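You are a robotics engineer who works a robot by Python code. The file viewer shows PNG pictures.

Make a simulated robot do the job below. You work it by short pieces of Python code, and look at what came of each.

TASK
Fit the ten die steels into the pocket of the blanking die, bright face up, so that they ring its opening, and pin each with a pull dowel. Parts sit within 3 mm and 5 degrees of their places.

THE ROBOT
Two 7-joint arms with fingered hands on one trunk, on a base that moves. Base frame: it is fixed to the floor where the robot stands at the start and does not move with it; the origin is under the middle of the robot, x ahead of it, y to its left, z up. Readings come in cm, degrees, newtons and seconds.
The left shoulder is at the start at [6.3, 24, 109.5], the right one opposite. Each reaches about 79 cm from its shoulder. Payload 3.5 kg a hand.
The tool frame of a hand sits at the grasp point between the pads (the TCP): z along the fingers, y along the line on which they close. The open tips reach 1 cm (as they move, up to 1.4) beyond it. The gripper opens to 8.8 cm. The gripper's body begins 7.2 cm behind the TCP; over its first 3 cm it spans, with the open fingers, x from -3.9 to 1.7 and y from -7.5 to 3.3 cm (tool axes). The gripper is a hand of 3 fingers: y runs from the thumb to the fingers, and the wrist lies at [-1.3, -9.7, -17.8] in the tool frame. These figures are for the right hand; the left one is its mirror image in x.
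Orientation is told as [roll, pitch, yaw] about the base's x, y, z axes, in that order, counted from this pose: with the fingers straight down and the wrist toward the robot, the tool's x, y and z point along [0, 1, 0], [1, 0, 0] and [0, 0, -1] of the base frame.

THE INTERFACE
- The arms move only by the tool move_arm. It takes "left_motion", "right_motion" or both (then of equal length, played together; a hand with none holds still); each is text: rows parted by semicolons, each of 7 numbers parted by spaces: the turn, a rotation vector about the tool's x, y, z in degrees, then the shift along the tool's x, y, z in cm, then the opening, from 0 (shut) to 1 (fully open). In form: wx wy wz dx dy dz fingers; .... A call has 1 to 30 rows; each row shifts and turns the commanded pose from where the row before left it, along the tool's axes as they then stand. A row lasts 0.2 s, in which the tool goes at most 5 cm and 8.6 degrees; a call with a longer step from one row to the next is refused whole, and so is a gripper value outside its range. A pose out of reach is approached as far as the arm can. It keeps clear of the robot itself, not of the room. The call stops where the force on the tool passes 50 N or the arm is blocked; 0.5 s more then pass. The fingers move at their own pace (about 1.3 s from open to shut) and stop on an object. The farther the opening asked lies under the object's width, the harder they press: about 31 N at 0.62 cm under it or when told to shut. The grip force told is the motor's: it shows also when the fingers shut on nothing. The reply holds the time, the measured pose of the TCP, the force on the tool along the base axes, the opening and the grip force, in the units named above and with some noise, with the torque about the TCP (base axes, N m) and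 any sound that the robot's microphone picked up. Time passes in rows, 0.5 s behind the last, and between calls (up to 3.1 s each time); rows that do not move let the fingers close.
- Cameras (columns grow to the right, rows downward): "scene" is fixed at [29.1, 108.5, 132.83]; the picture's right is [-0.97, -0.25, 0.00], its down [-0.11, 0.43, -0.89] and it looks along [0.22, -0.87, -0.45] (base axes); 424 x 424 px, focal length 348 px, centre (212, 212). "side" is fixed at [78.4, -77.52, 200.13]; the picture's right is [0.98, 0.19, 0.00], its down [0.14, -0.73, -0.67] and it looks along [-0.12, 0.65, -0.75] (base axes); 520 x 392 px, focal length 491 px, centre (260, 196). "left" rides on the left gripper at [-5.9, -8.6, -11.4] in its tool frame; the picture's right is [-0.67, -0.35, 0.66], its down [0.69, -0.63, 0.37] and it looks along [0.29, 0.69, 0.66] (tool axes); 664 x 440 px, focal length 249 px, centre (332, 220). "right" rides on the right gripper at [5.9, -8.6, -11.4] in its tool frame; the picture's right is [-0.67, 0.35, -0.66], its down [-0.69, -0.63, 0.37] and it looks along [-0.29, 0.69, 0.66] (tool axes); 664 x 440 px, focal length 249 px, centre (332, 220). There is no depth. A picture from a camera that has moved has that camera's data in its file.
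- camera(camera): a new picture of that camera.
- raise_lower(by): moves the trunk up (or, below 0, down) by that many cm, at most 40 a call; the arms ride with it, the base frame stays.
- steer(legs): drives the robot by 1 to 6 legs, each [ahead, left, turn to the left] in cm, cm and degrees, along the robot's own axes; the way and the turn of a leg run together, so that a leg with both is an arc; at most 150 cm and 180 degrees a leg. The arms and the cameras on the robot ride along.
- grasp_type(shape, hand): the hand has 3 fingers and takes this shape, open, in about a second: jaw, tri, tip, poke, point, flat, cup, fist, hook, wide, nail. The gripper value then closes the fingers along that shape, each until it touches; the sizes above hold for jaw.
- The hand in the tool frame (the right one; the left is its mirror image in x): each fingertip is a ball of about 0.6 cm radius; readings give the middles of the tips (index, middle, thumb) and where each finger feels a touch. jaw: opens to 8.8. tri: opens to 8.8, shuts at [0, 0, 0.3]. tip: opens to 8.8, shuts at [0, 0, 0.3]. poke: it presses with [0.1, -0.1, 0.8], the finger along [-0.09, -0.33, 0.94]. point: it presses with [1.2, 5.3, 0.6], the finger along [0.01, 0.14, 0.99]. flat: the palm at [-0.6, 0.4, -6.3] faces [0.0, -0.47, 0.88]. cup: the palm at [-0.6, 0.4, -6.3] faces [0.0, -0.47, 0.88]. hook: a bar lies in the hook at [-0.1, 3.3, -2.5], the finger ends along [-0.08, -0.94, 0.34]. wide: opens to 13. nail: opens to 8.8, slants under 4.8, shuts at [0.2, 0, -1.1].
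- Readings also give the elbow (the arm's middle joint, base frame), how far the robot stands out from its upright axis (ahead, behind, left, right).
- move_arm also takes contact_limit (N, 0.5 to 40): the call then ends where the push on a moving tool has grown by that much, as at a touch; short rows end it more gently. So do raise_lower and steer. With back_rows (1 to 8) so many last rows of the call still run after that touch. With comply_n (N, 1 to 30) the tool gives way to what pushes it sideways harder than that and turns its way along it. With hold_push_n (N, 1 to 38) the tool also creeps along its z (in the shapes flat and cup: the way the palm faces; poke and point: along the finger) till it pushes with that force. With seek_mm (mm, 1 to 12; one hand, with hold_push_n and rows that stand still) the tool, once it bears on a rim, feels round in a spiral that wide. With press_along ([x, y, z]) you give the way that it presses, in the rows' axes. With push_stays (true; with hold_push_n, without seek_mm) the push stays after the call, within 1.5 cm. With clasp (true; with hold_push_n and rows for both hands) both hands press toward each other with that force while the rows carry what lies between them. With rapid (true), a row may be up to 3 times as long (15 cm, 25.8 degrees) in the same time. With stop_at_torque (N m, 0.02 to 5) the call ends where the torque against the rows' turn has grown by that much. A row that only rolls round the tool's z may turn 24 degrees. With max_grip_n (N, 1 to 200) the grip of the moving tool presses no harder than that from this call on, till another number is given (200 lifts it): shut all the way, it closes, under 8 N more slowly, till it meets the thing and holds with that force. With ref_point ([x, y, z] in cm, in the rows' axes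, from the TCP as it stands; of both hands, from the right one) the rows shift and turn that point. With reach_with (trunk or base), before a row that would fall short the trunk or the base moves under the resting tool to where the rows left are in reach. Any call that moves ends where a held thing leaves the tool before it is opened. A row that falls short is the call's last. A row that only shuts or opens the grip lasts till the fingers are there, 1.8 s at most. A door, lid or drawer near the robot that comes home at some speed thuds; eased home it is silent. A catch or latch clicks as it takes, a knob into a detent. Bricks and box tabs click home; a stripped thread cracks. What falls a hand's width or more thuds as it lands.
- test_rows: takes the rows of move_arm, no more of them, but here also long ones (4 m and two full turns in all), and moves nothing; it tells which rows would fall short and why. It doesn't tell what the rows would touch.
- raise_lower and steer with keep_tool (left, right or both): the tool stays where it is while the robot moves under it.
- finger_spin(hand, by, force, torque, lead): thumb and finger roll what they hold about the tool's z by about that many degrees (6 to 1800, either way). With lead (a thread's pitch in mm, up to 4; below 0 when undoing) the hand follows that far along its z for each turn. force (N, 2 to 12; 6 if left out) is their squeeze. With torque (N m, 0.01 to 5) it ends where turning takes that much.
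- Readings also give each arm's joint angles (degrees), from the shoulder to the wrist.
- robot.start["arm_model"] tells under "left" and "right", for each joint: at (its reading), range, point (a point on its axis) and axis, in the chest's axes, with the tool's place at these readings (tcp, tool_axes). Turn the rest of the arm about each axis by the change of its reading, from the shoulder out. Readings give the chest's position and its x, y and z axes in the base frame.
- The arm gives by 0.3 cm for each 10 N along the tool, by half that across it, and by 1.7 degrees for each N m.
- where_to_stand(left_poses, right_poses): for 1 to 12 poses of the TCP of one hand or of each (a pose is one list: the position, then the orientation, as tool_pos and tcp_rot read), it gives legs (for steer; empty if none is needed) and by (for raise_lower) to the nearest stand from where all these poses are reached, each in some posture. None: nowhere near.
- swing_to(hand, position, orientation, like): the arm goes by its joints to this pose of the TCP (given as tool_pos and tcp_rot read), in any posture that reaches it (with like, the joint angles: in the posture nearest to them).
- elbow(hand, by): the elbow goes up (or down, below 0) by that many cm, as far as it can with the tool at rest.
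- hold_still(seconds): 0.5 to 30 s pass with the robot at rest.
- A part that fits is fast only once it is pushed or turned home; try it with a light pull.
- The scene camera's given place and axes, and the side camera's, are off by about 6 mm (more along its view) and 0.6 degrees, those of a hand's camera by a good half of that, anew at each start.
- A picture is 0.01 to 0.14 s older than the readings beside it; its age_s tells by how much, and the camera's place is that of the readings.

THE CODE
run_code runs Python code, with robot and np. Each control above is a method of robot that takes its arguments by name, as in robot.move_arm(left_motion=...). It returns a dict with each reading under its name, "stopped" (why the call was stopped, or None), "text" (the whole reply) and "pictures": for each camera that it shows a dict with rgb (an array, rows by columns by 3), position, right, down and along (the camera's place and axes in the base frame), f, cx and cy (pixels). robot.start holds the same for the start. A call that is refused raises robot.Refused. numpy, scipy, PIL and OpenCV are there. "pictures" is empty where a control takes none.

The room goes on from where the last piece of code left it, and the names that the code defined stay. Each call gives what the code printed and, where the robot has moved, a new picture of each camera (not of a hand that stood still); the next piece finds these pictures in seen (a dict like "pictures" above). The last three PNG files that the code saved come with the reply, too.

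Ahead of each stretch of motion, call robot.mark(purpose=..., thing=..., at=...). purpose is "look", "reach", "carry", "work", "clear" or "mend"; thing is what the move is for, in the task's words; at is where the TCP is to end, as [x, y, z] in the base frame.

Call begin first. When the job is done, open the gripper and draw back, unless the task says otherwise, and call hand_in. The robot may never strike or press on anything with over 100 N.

Request:
begin()

```text
The code runs in /workdir/runs/start0.
time: 0.0
left_tool_pos: [33.74, 44.96, 116.63]
left_tcp_rot: [0.0, 0.0, 0.0]
left_ft_force: [-0.1, 1.1, 1.2]
left_wrist_torque: [0.0, -0.01, 0.04]
left_opening: 8.78
left_grip_force: 0.0
left_shape: jaw
left_fingertips: [[-0.41, 4.93, 0.12], [0.89, 5.05, 0.26], [0.03, -4.97, 0.08]]
left_joint angles: [-20.4, 92.0, 82.0, 111.3, 144.7, -125.3, 65.7]
left_elbow: [6.09, 53.88, 113.79]
right_tool_pos: [52.08, -36.27, 111.54]
right_tcp_rot: [0.0, 0.1, 0.0]
right_ft_force: [0.5, -0.7, 0.2]
right_wrist_torque: [-0.01, -0.02, -0.01]
right_opening: 8.75
right_grip_force: 0.1
right_shape: jaw
right_fingertips: [[0.42, 4.89, 0.19], [-0.86, 5.01, 0.34], [-0.02, -4.94, 0.16]]
right_joint angles: [71.0, 89.3, -24.2, 103.8, 117.7, -106.6, 67.4]
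right_elbow: [21.16, -51.11, 115.65]
trunk travel left (down, up): [-17.9, 27.6]
robot x, y, heading: [-0.19, 0.04, 0.0]
stands out: [58.5, 23.5, 60.4, 57.6]
chest position: [3.29, -0.01, 109.89]
chest axes: [[0.9793, -0.0001, -0.2022], [0.0, 1.0, -0.0003], [0.2022, 0.0003, 0.9793]]
at 0 s; pictures: scene, right, left, side
```

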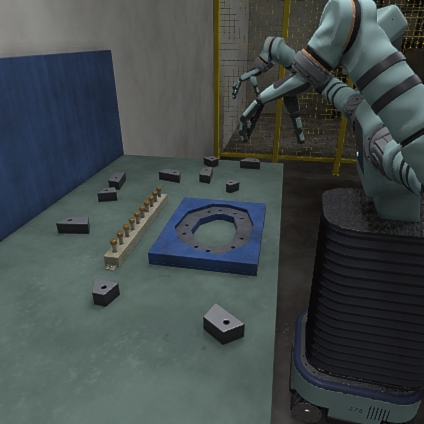

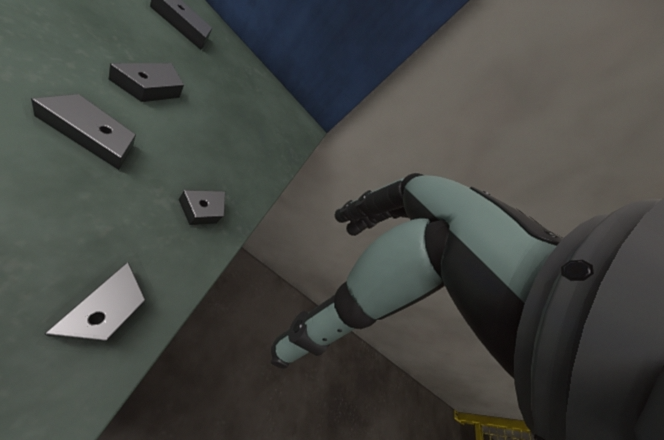

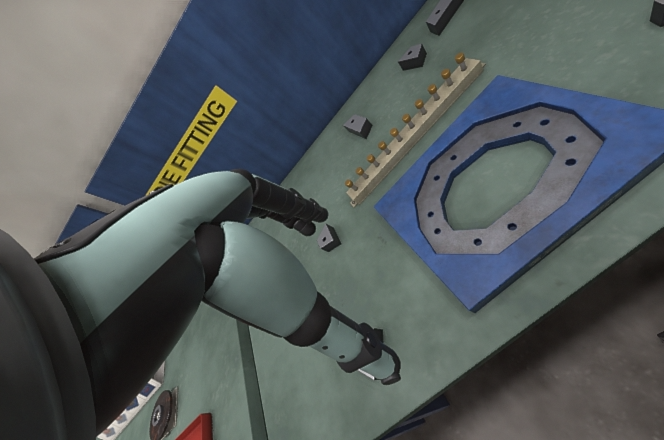

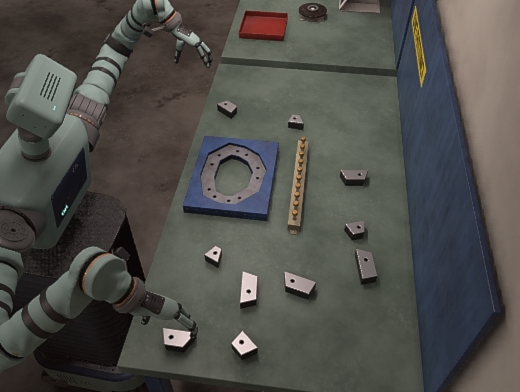

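```python
import numpy as np, cv2, os, pickle
from PIL import Image
print(robot.start.keys())
print(os.getcwd())
P0=robot.start['pictures']
for k,p in P0.items():
    print(k,{a:(np.round(b,4).tolist() if a!='rgb' else b.shape) for a,b in p.items()})
print(robot.start['arm_model'])
def up(p,name,box=None,s=3):
    im=p['rgb'] if isinstance(p,dict) else p
    if box: im=im[box[1]:box[3],box[0]:box[2]]
    im=cv2.resize(np.ascontiguousarray(im),None,fx=s,fy=s,interpolation=cv2.INTER_CUBIC)
    Image.fromarray(im).save(name)
up(P0['side'],'a.png',(130,80,430,392),4)
up(P0['scene'],'b.png',(30,130,300,370),4)
up(P0['left'],'c.png',(300,0,664,330),3)
```

```text
dict_keys(['stopped', 'text', 'time', 'left_tool_pos', 'left_tcp_rot', 'left_ft_force', 'left_wrist_torque', 'left_opening', 'left_grip_force', 'left_shape', 'left_fingertips', 'left_joint angles', 'left_elbow', 'right_tool_pos', 'right_tcp_rot', 'right_ft_force', 'right_wrist_torque', 'right_opening', 'right_grip_force', 'right_shape', 'right_fingertips', 'right_joint angles', 'right_elbow', 'trunk travel left (down, up)', 'robot x, y, heading', 'stands out', 'chest position', 'chest axes', 'pictures', 'arm_model'])
/workdir/runs/start0
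scene {'position': [29.1, 108.5, 132.83], 'right': [-0.9682, -0.25, 0.0], 'down': [-0.1118, 0.4331, -0.8944], 'along': [0.2236, -0.866, -0.4473], 'f': 348.3, 'cx': 212.0, 'cy': 212.0, 'age_s': 0.04, 'rgb': (424, 424, 3)}
right {'position': [43.41, -30.33, 122.94], 'right': [0.3492, -0.6706, 0.6545], 'down': [-0.6313, -0.6845, -0.3645], 'along': [0.6925, -0.2859, -0.6624], 'f': 249.4, 'cx': 332.0, 'cy': 220.0, 'age_s': 0.05, 'rgb': (440, 664, 3)}
left {'position': [25.29, 39.17, 128.18], 'right': [-0.3492, -0.6694, -0.6558], 'down': [-0.6298, 0.6858, -0.3647], 'along': [0.6939, 0.2856, -0.661], 'f': 249.4, 'cx': 332.0, 'cy': 220.0, 'age_s': 0.047, 'rgb': (440, 664, 3)}
side {'position': [78.4, -77.52, 200.13], 'right': [0.9824, 0.1868, 0.0], 'down': [0.1393, -0.7326, -0.6662], 'along': [-0.1245, 0.6545, -0.7458], 'f': 490.8, 'cx': 260.0, 'cy': 196.0, 'age_s': 0.043, 'rgb': (392, 520, 3)}
{'left': {'at': [-20.42, 92.02, 81.96, 111.26, 144.68, -125.33, 65.68], 'range': [[-66.0, 170.0], [-23.0, 147.0], [-147.0, 147.0], [2.0, 144.0], [-164.0, 164.0], [-164.0, 164.0], [-172.0, 172.0]], 'point': [[3.71, 17.27, 0.08], [3.02, 23.97, 0.2], [2.19, 32.96, 0.66], [1.6, 53.91, 4.3], [6.08, 53.26, 12.76], [15.1, 46.2, 28.46], [19.23, 46.2, 24.84]], 'axis': [[0.0008, -0.9553, -0.2958], [0.938, 0.1032, -0.3309], [0.0914, -0.9945, -0.051], [0.882, 0.1047, -0.4594], [-0.4639, 0.3635, -0.8079], [-0.8965, -0.3556, -0.2643], [-0.7522, -0.0002, 0.659]], 'slides': [False, False, False, False, False, False, False], 'tcp': [28.21, 44.94, 13.03], 'tool_axes': [[0.0008, 1.0, 0.0011], [0.979, -0.001, 0.2041], [0.2041, 0.001, -0.9789]]}, 'right': {'at': [70.96, 89.26, -24.21, 103.76, 117.69, -106.61, 67.38], 'range': [[-66.0, 170.0], [-23.0, 147.0], [-147.0, 147.0], [2.0, 144.0], [-164.0, 164.0], [-164.0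, 164.0], [-172.0, 172.0]], 'point': [[3.71, -17.33, 0.07], [5.59, -23.67, 1.36], [8.22, -32.15, 3.04], [16.26, -50.96, 8.88], [22.81, -48.32, 15.37], [34.02, -37.61, 27.1], [38.15, -37.61, 23.47]], 'axis': [[-0.0007, -0.9554, 0.2953], [-0.324, -0.2791, -0.9039], [0.2907, -0.9386, 0.1857], [-0.6883, -0.0703, 0.722], [0.5765, 0.5512, 0.6032], [0.903, -0.3335, 0.2709], [0.7519, 0.0003, -0.6593]], 'slides': [False, False, False, False, False, False, False], 'tcp': [47.12, -36.33, 11.66], 'tool_axes': [[0.0003, 1.0, 0.0008], [0.979, -0.0005, 0.2037], [0.2037, 0.0007, -0.979]]}}
at 0 s; pictures: a.png, b.png, c.png
```

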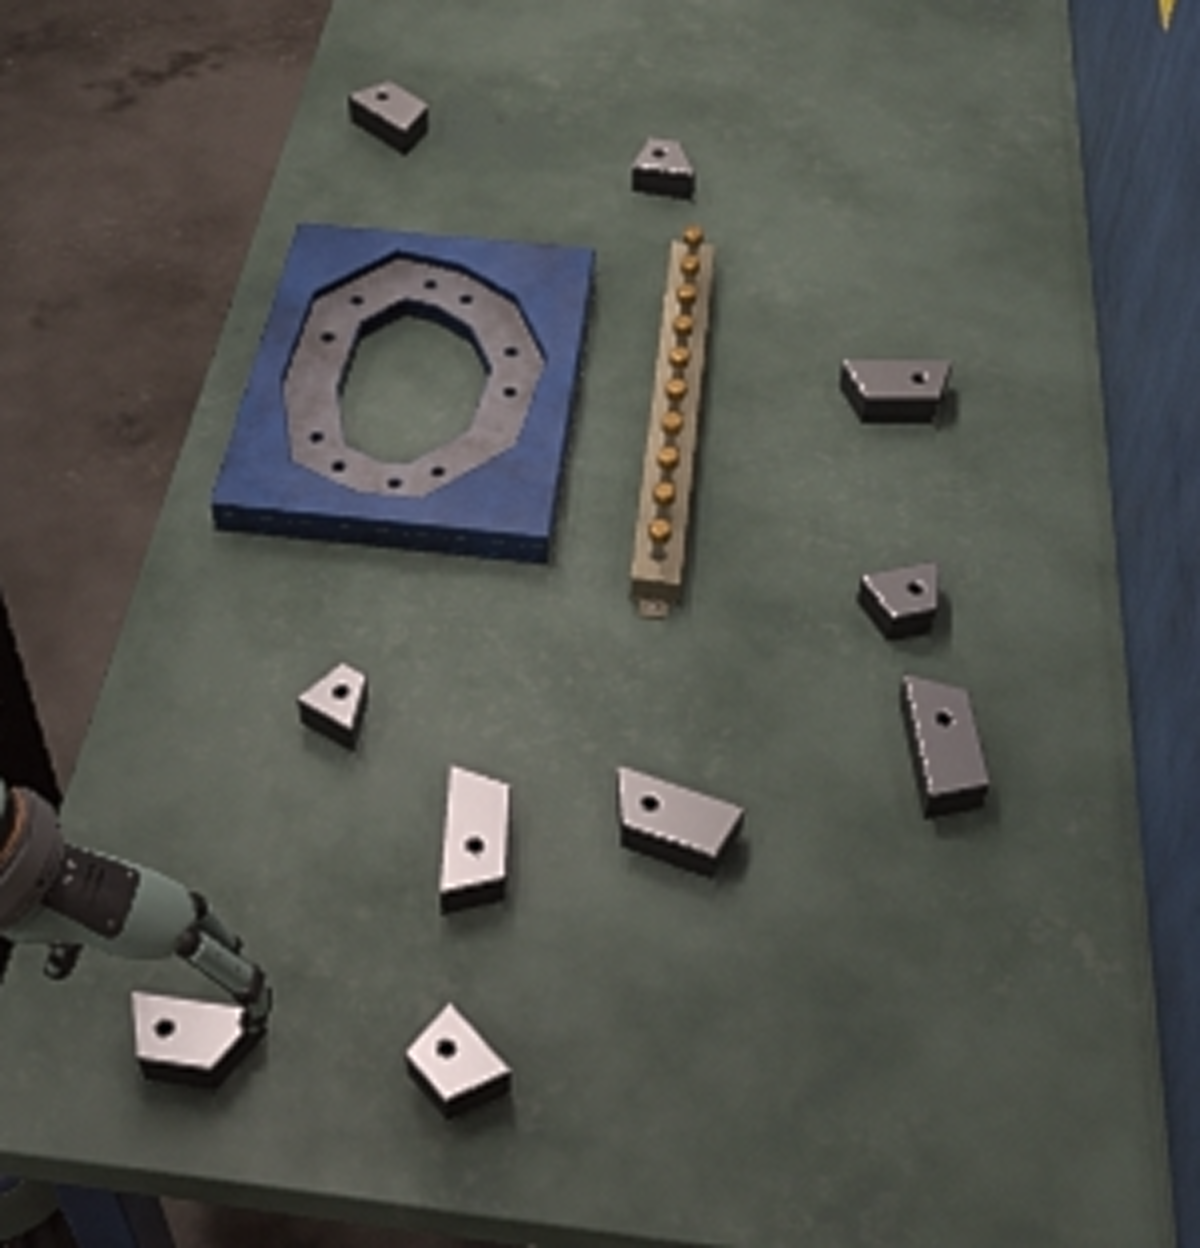

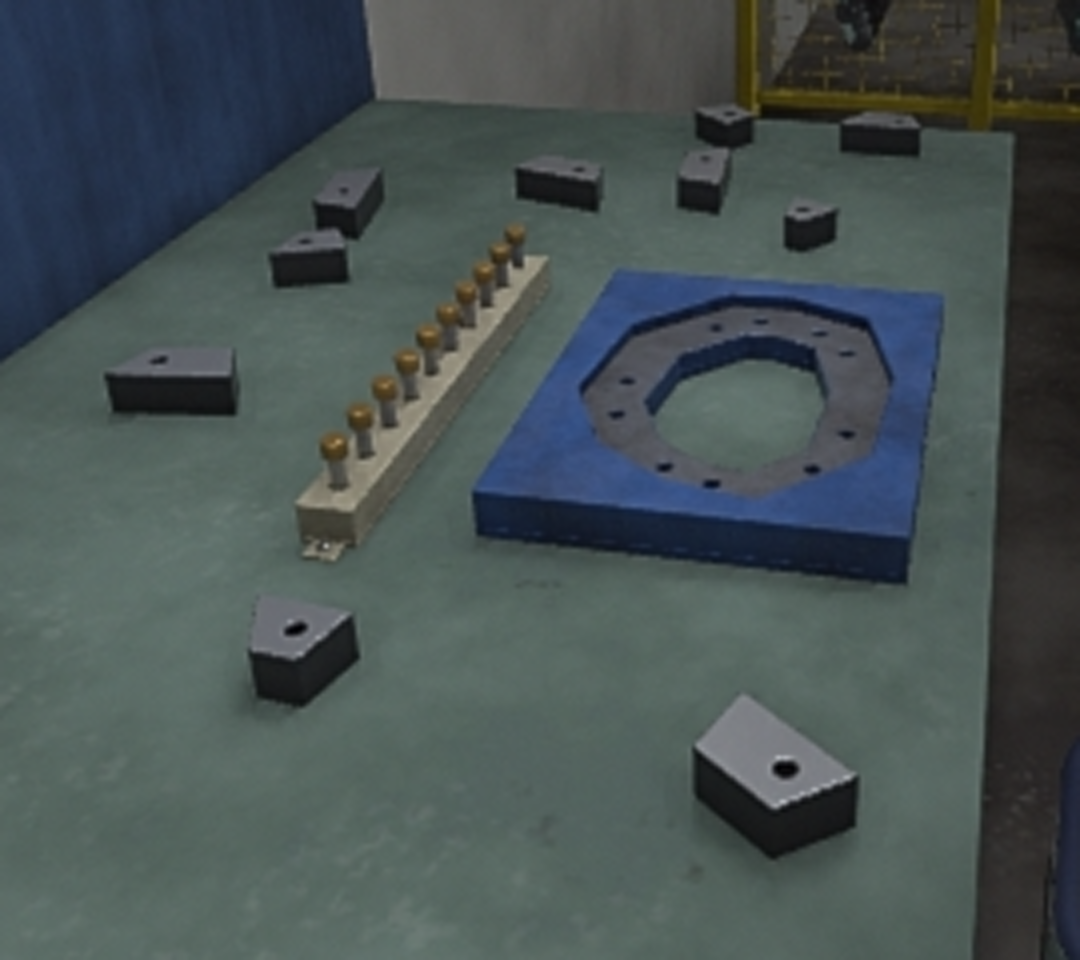

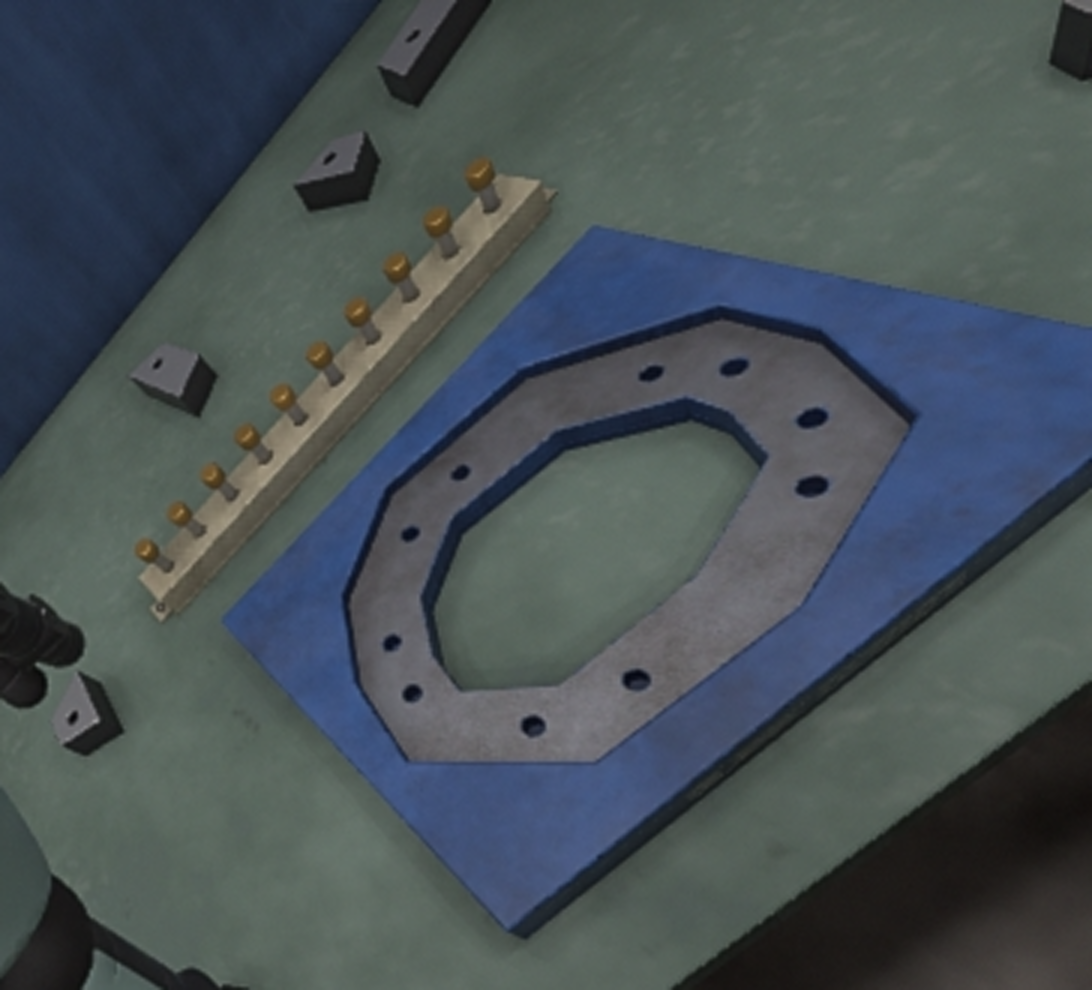

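```python
def avgpic(cam,n=8):
    ps=[robot.camera(camera=cam) for i in range(n)]
    pp=[p['pictures'][cam] for p in ps]
    out=dict(pp[0]); out['rgbf']=np.mean([p['rgb'].astype(np.float32) for p in pp],0)
    out['rgb']=np.clip(out['rgbf']+.5,0,255).astype(np.uint8)
    for k in ['position','right','down','along']:
        out[k]=np.mean([p[k] for p in pp],0); 
    out['sd']={k:np.std([p[k] for p in pp],0) for k in ['position','right','along']}
    out['noise']=np.std([p['rgb'].astype(float) for p in pp],0).mean()
    out['raw']=ps
    return out
A0={c:avgpic(c,12) for c in ['scene','side','left','right']}
for c,p in A0.items(): print(c,p['position'],p['sd'],p['noise'])
print(A0['left']['raw'][0]['text'])
print(A0['left']['raw'][-1].keys())
def gam(im,g=0.7): return np.clip(255*(im/255.)**g,0,255).astype(np.uint8)
up(gam(A0['side']['rgbf']),'a.png',(170,90,330,250),8)
up(gam(A0['side']['rgbf']),'b.png',(150,210,390,370),6)
up(gam(A0['right']['rgbf']),'c.png',(0,0,300,360),4)
```

```text
scene [ 29.1  108.5  132.83] {'position': array([3.55271368e-15, 0.00000000e+00, 2.84217094e-14]), 'right': array([3.33066907e-16, 0.00000000e+00, 0.00000000e+00]), 'along': array([5.55111512e-17, 2.22044605e-16, 5.55111512e-17])} 0.7162623179656715
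side [ 78.4  -77.52 200.13] {'position': array([1.42108547e-14, 0.00000000e+00, 2.84217094e-14]), 'right': array([0., 0., 0.]), 'along': array([4.16333634e-17, 1.11022302e-16, 0.00000000e+00])} 0.7168678541407254
left [ 25.29  39.17 128.18] {'position': array([3.55271368e-15, 7.10542736e-15, 2.84217094e-14]), 'right': array([1.11022302e-16, 1.11022302e-16, 0.00000000e+00]), 'along': array([1.11022302e-16, 0.00000000e+00, 1.11022302e-16])} 3.79630912084321
right [ 43.41 -30.33 122.94] {'position': array([7.10542736e-15, 1.06581410e-14, 4.26325641e-14]), 'right': array([1.11022302e-16, 2.22044605e-16, 1.11022302e-16]), 'along': array([0.00000000e+00, 5.55111512e-17, 0.00000000e+00])} 3.213327322488259
taken
dict_keys(['stopped', 'text', 'taken', 'pictures'])
at 0 s; pictures: a.png, b.png, c.png
```

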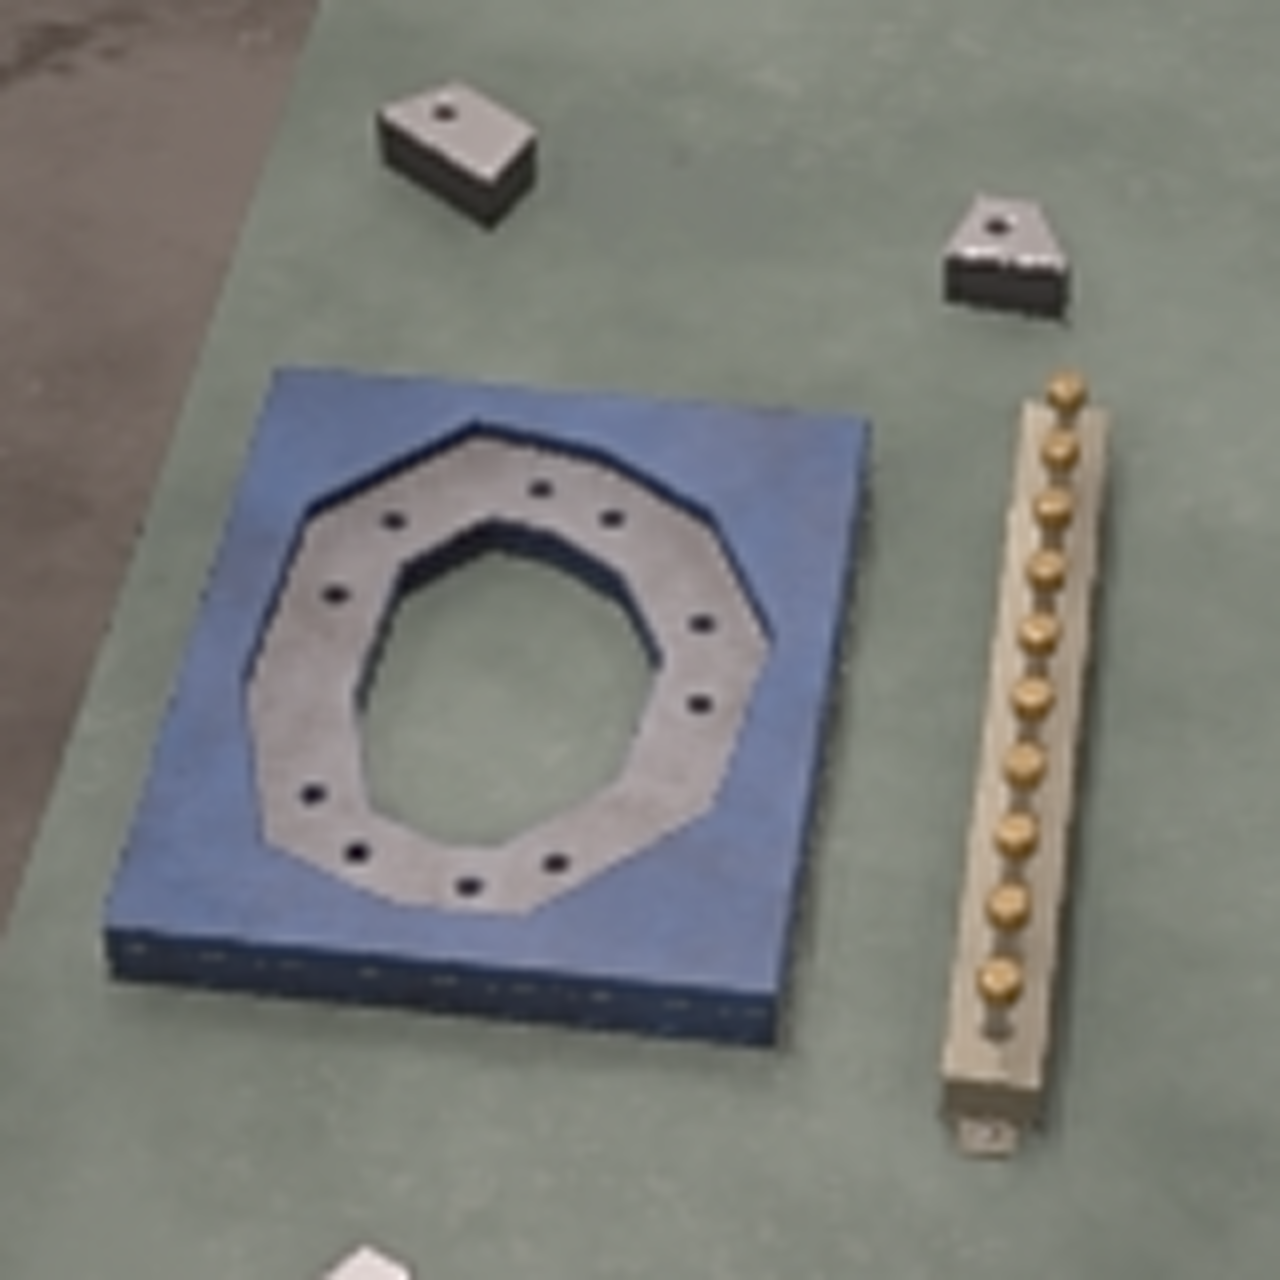

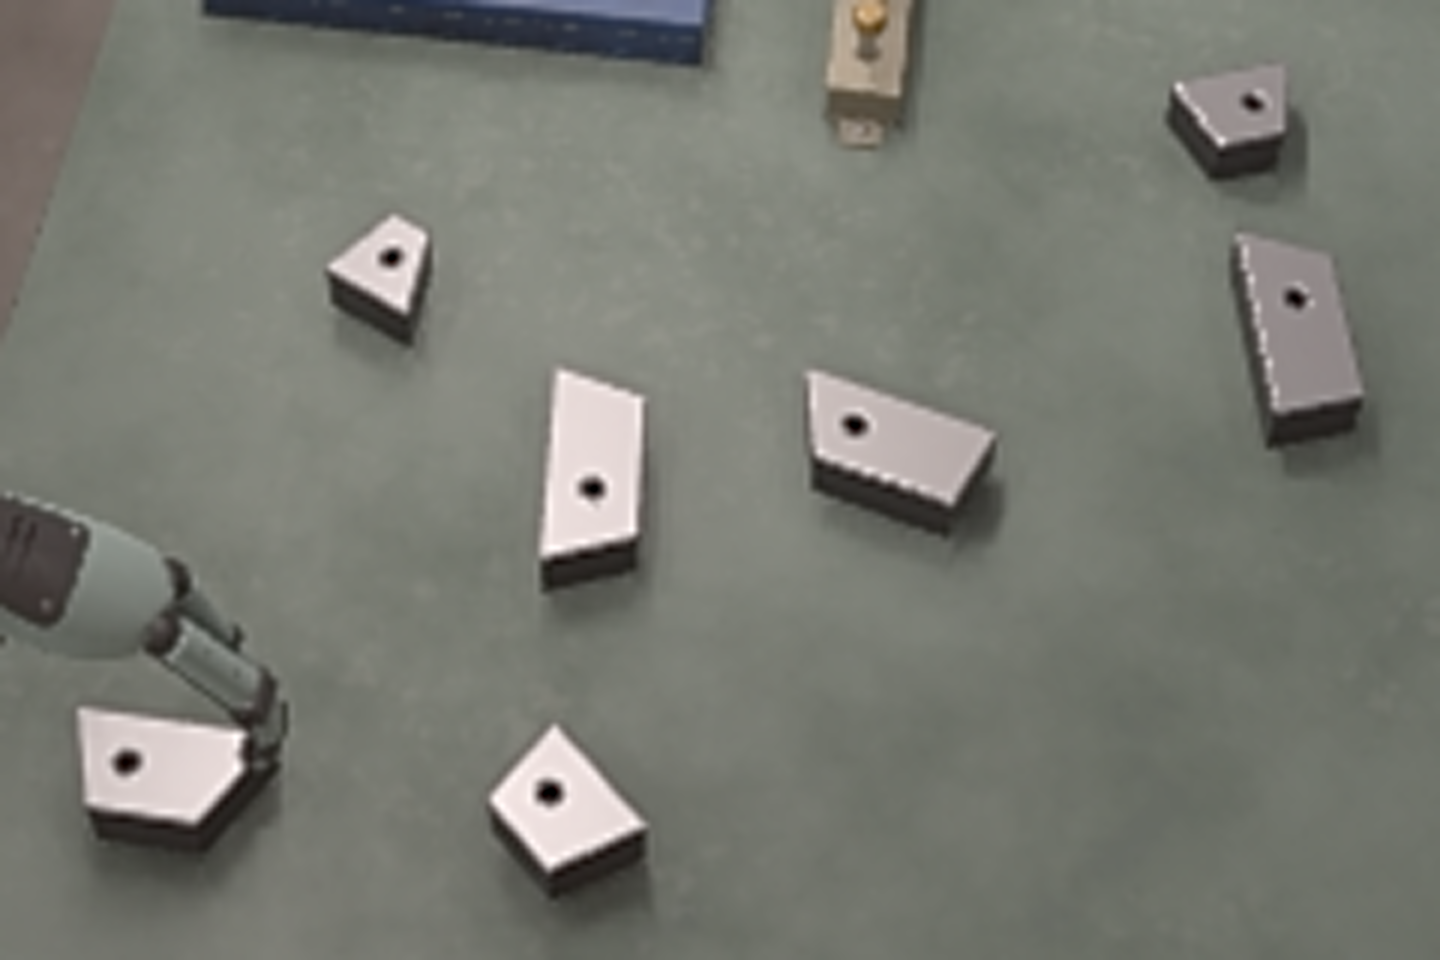

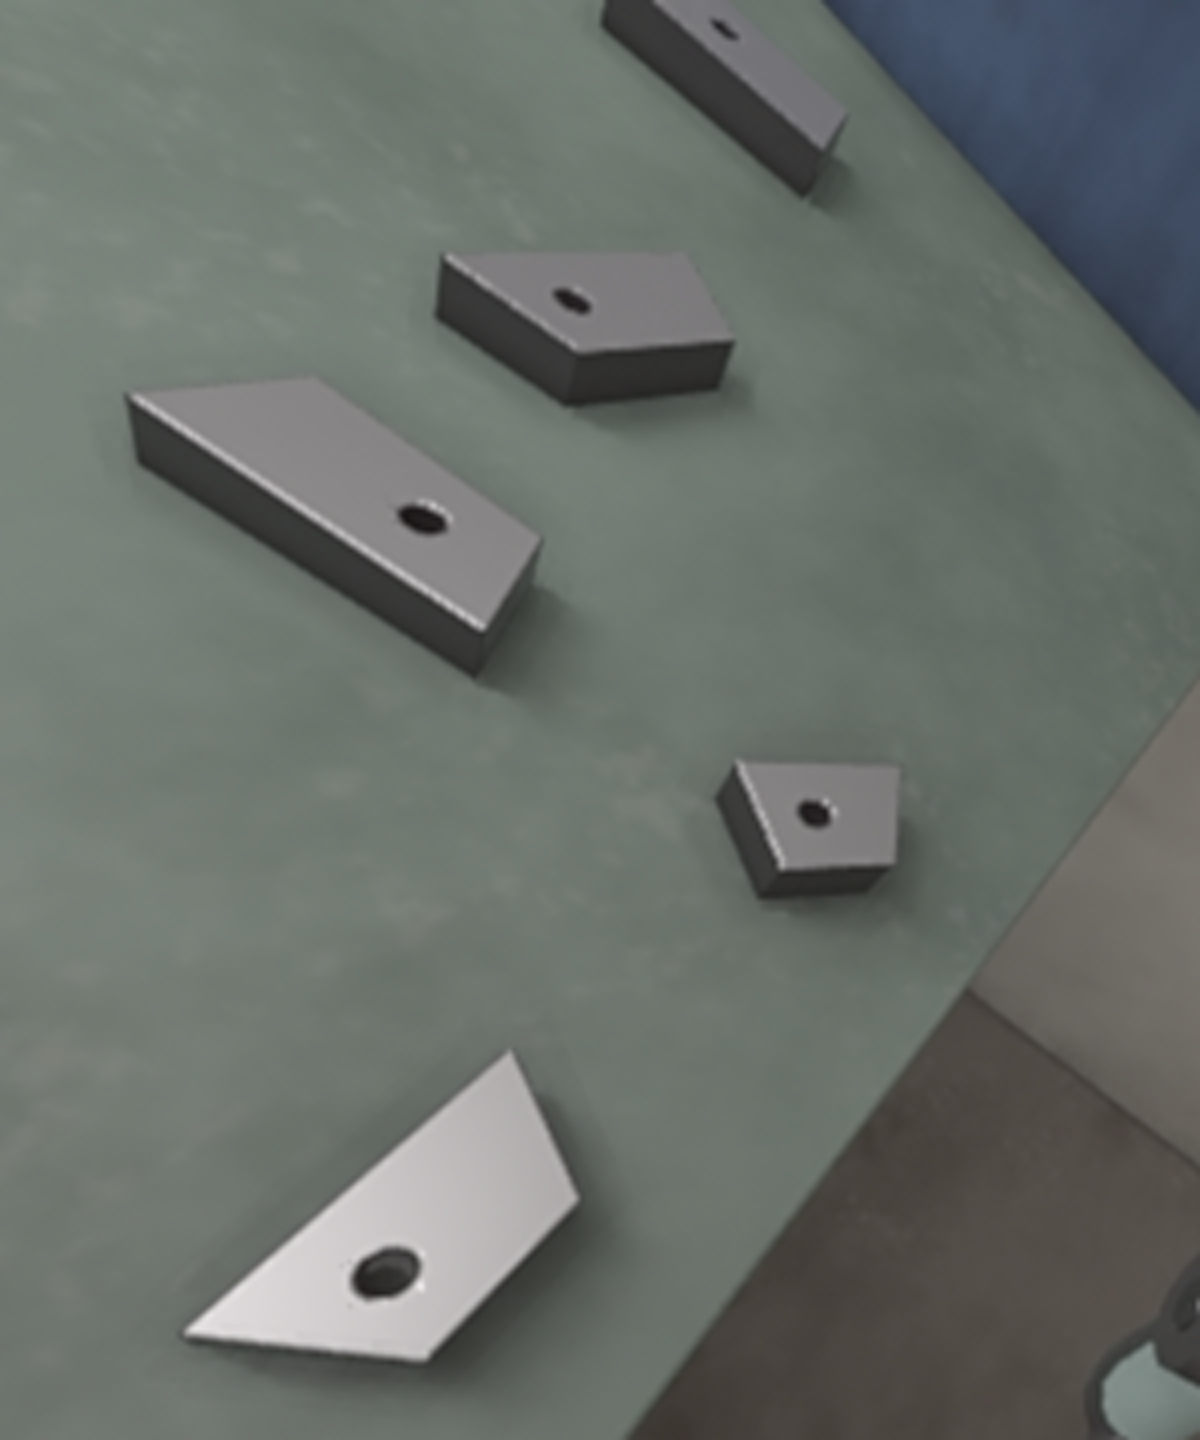

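```python
up(gam(A0['side']['rgbf']),'a.png',(320,155,400,295),10)
up(gam(A0['scene']['rgbf'],0.6),'b.png',(45,145,275,285),6)
up(gam(A0['left']['rgbf']),'c.png',(310,0,664,320),4)
```

```text
at 0 s; pictures: a.png, b.png, c.png
```

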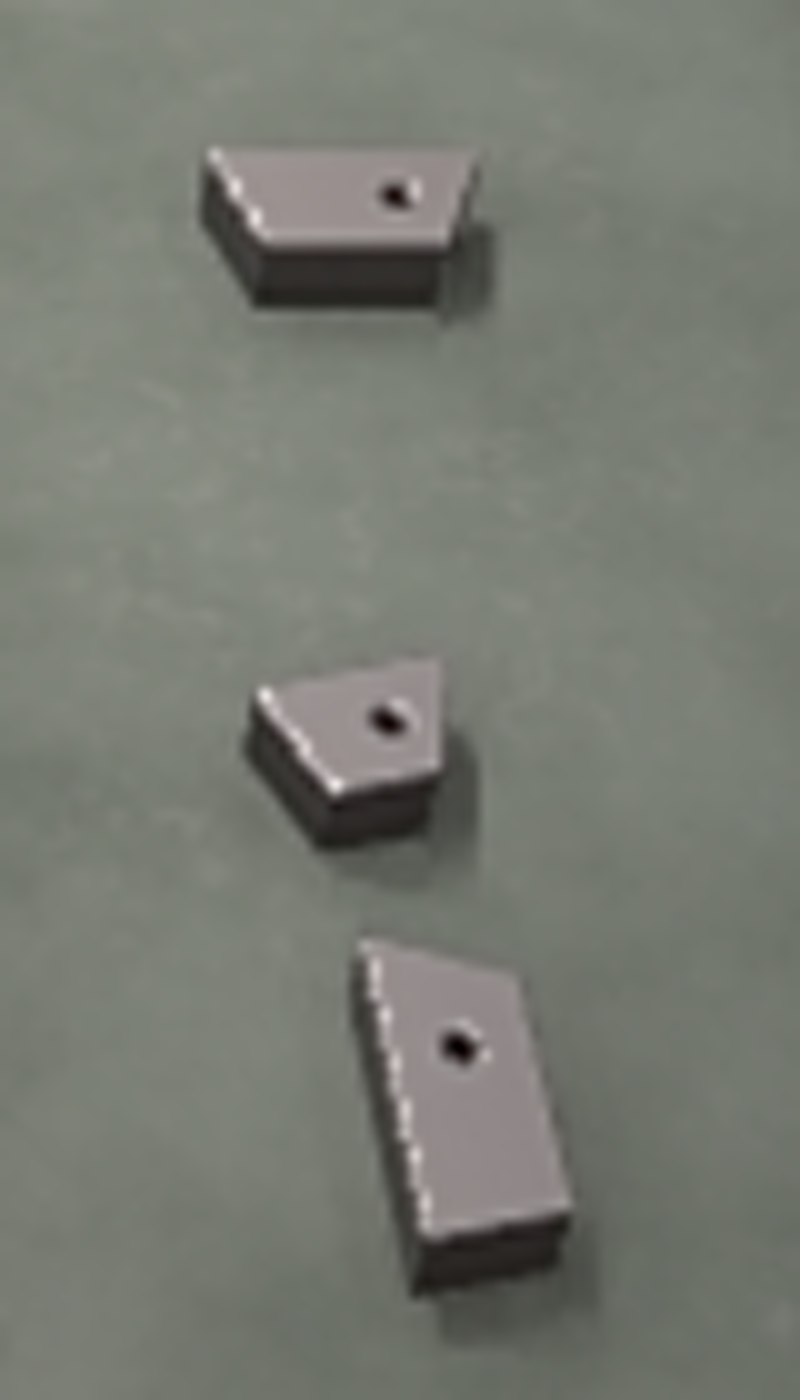

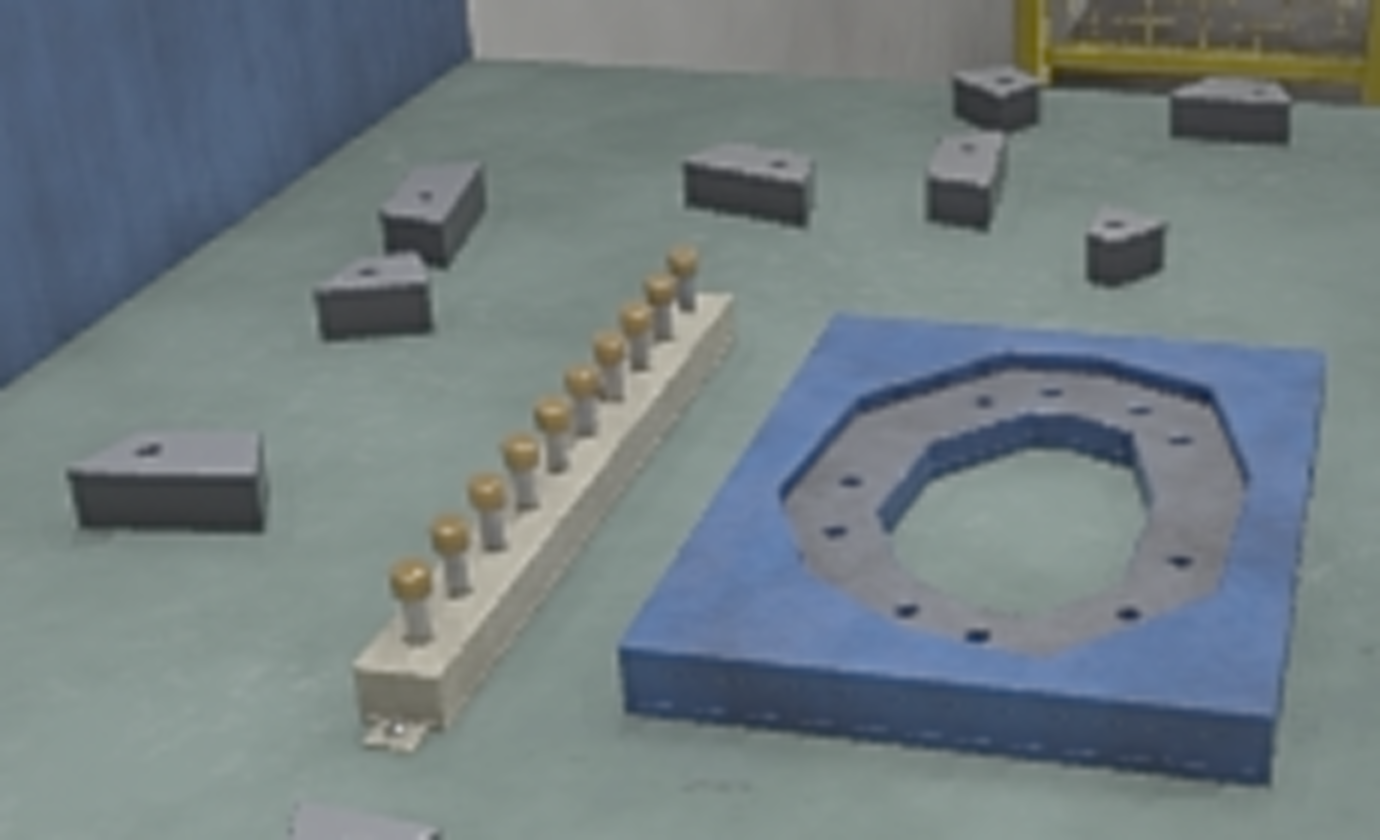

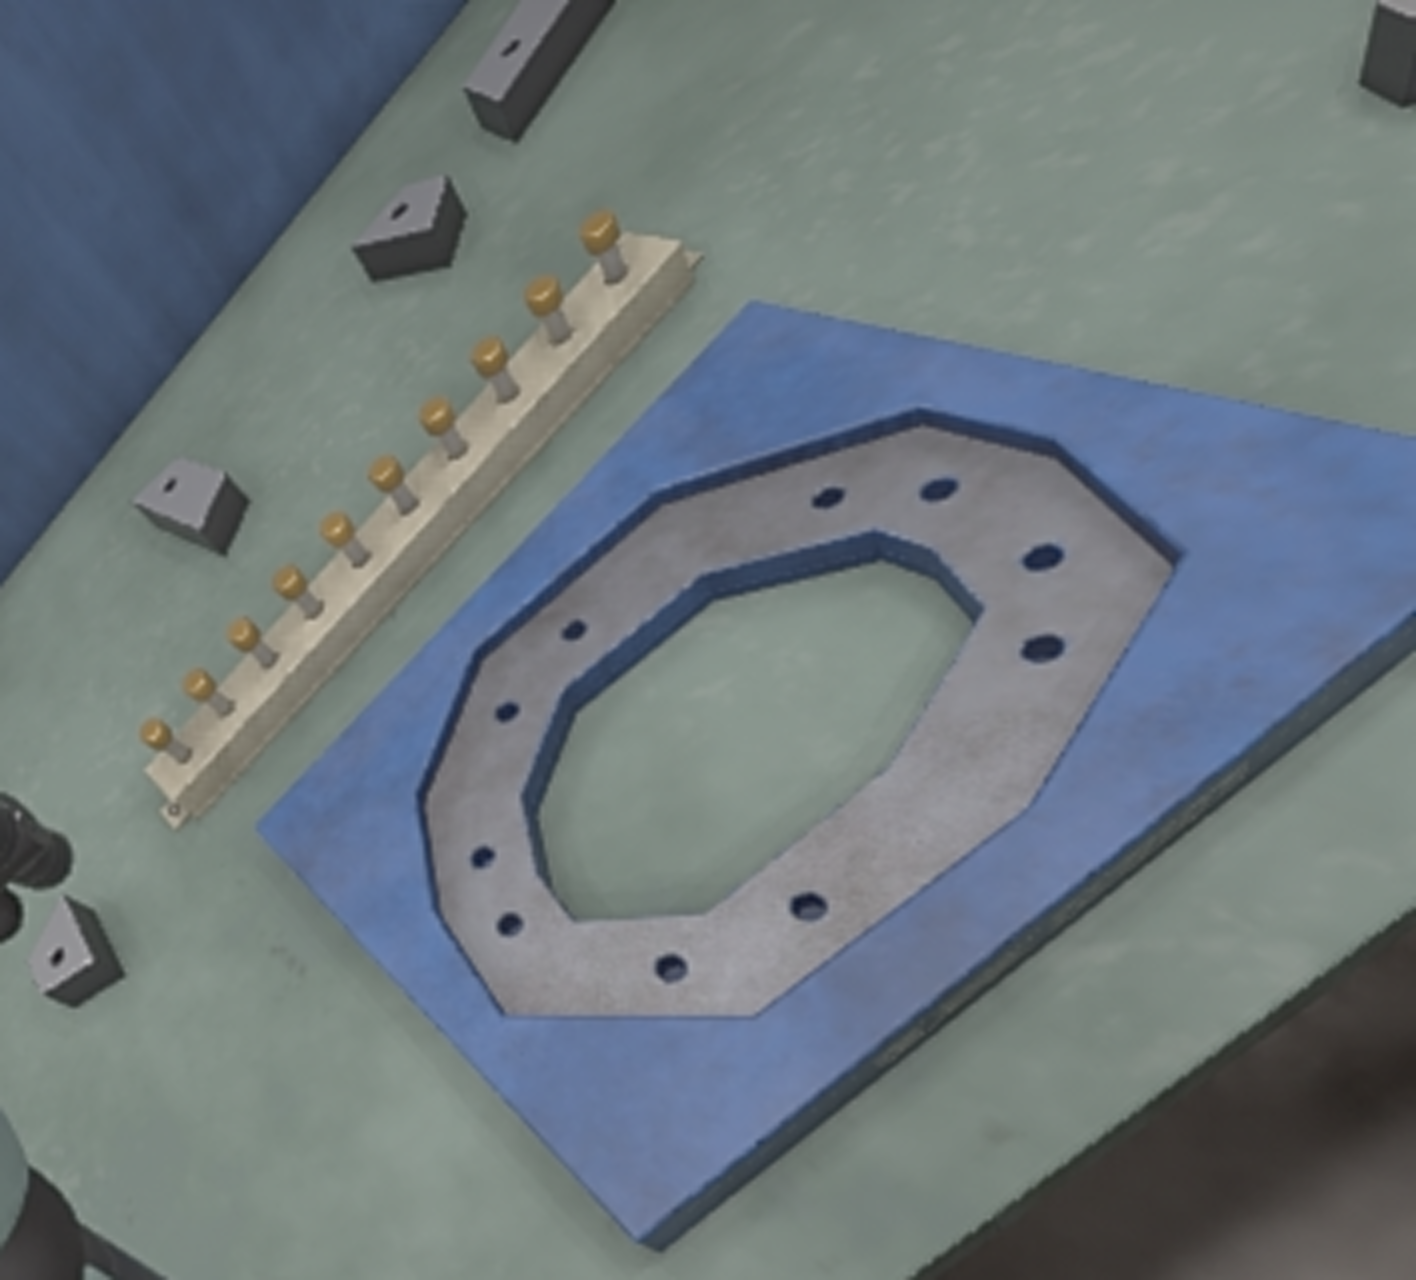

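```python
from scipy.optimize import least_squares
from scipy.spatial.transform import Rotation as Rot
obs=[] # (cam, name, u, v)
def add(cam,box,s,d):
    for k,(U,V) in d.items(): obs.append((cam,k,U/s+box[0],V/s+box[1]))
add('side',(170,90),8,dict(dt0=(278,367),dt1=(872,418),dt2=(778,990),dt3=(106,926),db2=(775,1047),db3=(112,978),
 h1=(541,488),h2=(612,517),h3=(702,623),h4=(700,704),h5=(556,862),h6=(469,886),h7=(357,852),h8=(314,793),h9=(335,594),h10=(394,520),
 **{f'p{i+1}':q for i,q in enumerate([(1067,388),(1060,450),(1052,509),(1046,571),(1038,634),(1031,698),(1023,765),(1016,834),(1008,906),(999,980)])},
 s1h=(445,112),s2h=(997,226),
 s1a=(376,111),s1b=(454,80),s1c=(541,132),s1d=(489,184), s2a=(984,194),s2b=(1036,199),s2c=(1071,271),s2d=(944,260),
 o1=(476,419),o2=(607,452),o3=(712,512),o4=(777,640),o5=(712,808),o6=(528,914),o7=(400,906),o8=(265,839),o9=(243,684),o10=(303,509)))
add('side',(150,210),6,dict(s8h=(391,257),s7h=(593,488),s6h=(855,424),s9h=(127,762),s10h=(550,792),
 s8a=(328,269),s8b=(393,212),s8c=(432,232),s8d=(409,316),
 s7a=(558,367),s7b=(648,397),s7c=(637,535),s7d=(540,558),
 s6a=(806,369),s6b=(998,434),s6c=(954,508),s6d=(812,456),
 s9a=(77,707),s9c=(197,826),s9d=(85,806),
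 s10a=(556,723),s10b=(648,825),s10c=(550,873),s10d=(488,798)))
add('side',(320,155),10,dict(s3h=(396,194),s4h=(387,719),s5h=(459,1046),
 s3a=(203,148),s3b=(481,149),s3c=(449,247),s3d=(262,247),
 s4a=(253,689),s4b=(444,655),s4c=(442,771),s4d=(335,798),
 s5a=(358,938),s5b=(519,974),s5c=(573,1211),s5d=(424,1238)))
add('scene',(45,145),6,dict(dt0=(1274,715),dt1=(618,648),dt2=(836,314),dt3=(1326,352),db0=(1270,783),db1=(624,711),
 h1=(977,635),h2=(906,610),h3=(834,531),h4=(850,482),h5=(984,402),h6=(1051,393),h7=(1141,410),h8=(1181,440),h9=(1181,561),h10=(1128,613),
 **{f'p{i+1}':q for i,q in enumerate([(411,580),(451,534),(487,492),(520,452),(552,414),(581,381),(609,350),(636,319),(660,290),(682,262)])},
 s3h=(149,450),s4h=(369,272),s5h=(426,197),s6h=(779,164),s7h=(967,148),s8h=(1114,224),s9h=(1260,92),s10h=(1004,80),
 s3a=(265,474),s3b=(66,472),s3d=(262,431),
 o4=(778,494),o5=(857,398),o6=(1008,351),o7=(1097,355),o8=(1214,387),o9=(1250,480),o10=(1218,595),o1=(1040,656)))
add('scene',(30,130),4,dict(s1h=(785,768),s2h=(295,628),s1a=(858,776),s1b=(776,810),s1c=(693,747),s1d=(743,693),s2a=(298,659),s2b=(249,651),s2c=(258,595),s2d=(356,609)))
add('left',(310,0),4,dict(dt0=(639,1240),dt1=(256,827),dt2=(753,300),db0=(661,1251),
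 h10=(671,968),h9=(808,906),h8=(1042,648),h7=(1042,557),h6=(938,489),h5=(827,497),h4=(573,630),h3=(507,712),h2=(483,857),h1=(509,924),
 **{f'p{i+1}':q for i,q in enumerate([(155,735),(199,686),(243,635),(290,582),(337,529),(386,473),(437,416),(490,356),(544,296),(600,232)])},
 s2h=(57,956),s3h=(170,485),s4h=(399,211),s5h=(511,47),
 o1=(502,1016),o2=(436,910),o3=(416,800),o4=(476,652),o5=(652,494),o6=(920,406),o7=(1055,440),o8=(1187,553),o9=(1030,806),o10=(755,1017)))
add('right',(0,0),4,dict(s5h=(724,28),s6h=(572,300),s7h=(423,518),s10h=(815,813),s9h=(386,1273),
 s5c=(848,116),s5d=(825,152),s6a=(442,253),s6b=(686,253),s6c=(735,340),s6d=(579,353),
 s7a=(125,394),s7b=(316,376),s7c=(542,540),s7d=(484,633),
 s10a=(736,760),s10b=(902,767),s10c=(895,864),s10d=(781,870),
 s9a=(181,1334),s9b=(512,1048),s9c=(580,1199),s9d=(428,1361)))
def camR(p):
    R=np.array([p['right'],p['down'],p['along']],float).T
    U,_,V=np.linalg.svd(R); return U@V
def mkcam(p,d=None):
    R=camR(p); c=np.array(p['position'],float)
    if d is not None:
        c=c+R@d[:3]; R=R@Rot.from_rotvec(d[3:6]).as_matrix()
    return dict(R=R,c=c,f=p['f'],cx=p['cx'],cy=p['cy'])
def proj(C,X):
    Y=(np.asarray(X,float)-C['c'])@C['R']
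    return np.stack([C['f']*Y[...,0]/Y[...,2]+C['cx'],C['f']*Y[...,1]/Y[...,2]+C['cy']],-1)
def ray(C,uv):
    uv=np.asarray(uv,float)
    d=np.stack([(uv[...,0]-C['cx'])/C['f'],(uv[...,1]-C['cy'])/C['f'],np.ones(uv.shape[:-1])],-1)@C['R'].T
    return d/np.linalg.norm(d,axis=-1,keepdims=True)
def bp(C,uv,z):
    d=ray(C,uv); t=(z-C['c'][2])/d[...,2]
    return C['c']+d*t[...,None]
def tri(l):
    A=np.zeros((3,3));b=np.zeros(3)
    for C,uv in l:
        d=ray(C,uv);M=np.eye(3)-np.outer(d,d);A+=M;b+=M@C['c']
    return np.linalg.solve(A,b)
C0={c:mkcam(A0[c]) for c in A0}
names=sorted(set(o[1] for o in obs))
for n in names:
    l=[(C0[o[0]],o[2:]) for o in obs if o[1]==n]
    if len(l)>1 and (n[-1]=='h' or n[0] in 'dhp'): print(n,np.round(tri(l),2),len(l))
```

```text
db0 [35.   44.86 85.35] 2
dt0 [35.3  44.72 88.  ] 3
dt1 [61.03 46.26 87.94] 3
dt2 [62.78 14.   88.11] 3
dt3 [37.41 12.62 88.11] 2
h1 [47.93 40.48 86.9 ] 3
h10 [42.29 37.37 86.9 ] 3
h2 [51.26 39.28 86.87] 3
h3 [56.21 33.82 86.87] 3
h4 [57.01 29.27 86.86] 3
h5 [53.14 19.81 86.9 ] 3
h6 [50.12 18.   86.88] 3
h7 [45.41 18.88 86.91] 3
h8 [42.95 21.58 86.91] 3
h9 [40.96 32.64 86.86] 3
p1 [69.19 47.05 90.36] 3
p10 [71.08 14.25 90.35] 3
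p2 [69.43 43.32 90.27] 3
p3 [69.63 39.69 90.29] 3
p4 [69.89 36.   90.28] 3
p5 [70.07 32.37 90.31] 3
p6 [70.28 28.76 90.3 ] 3
p7 [70.47 25.15 90.28] 3
p8 [70.66 21.49 90.31] 3
p9 [70.87 17.88 90.31] 3
s10h [ 63.84 -26.51  87.84] 3
s1h [38.5  63.11 87.96] 2
s2h [64.48 60.14 88.05] 3
s3h [88.94 36.03 88.01] 3
s4h [89.87 14.43 87.98] 3
s5h [92.32  3.25 87.83] 4
s6h [73.43 -7.08 87.71] 3
s7h [ 62.68 -12.43  87.86] 3
s8h [51.2  -2.22 87.95] 2
s9h [ 46.49 -28.41  87.87] 3
at 0 s; pictures: none, as the robot has not moved
```

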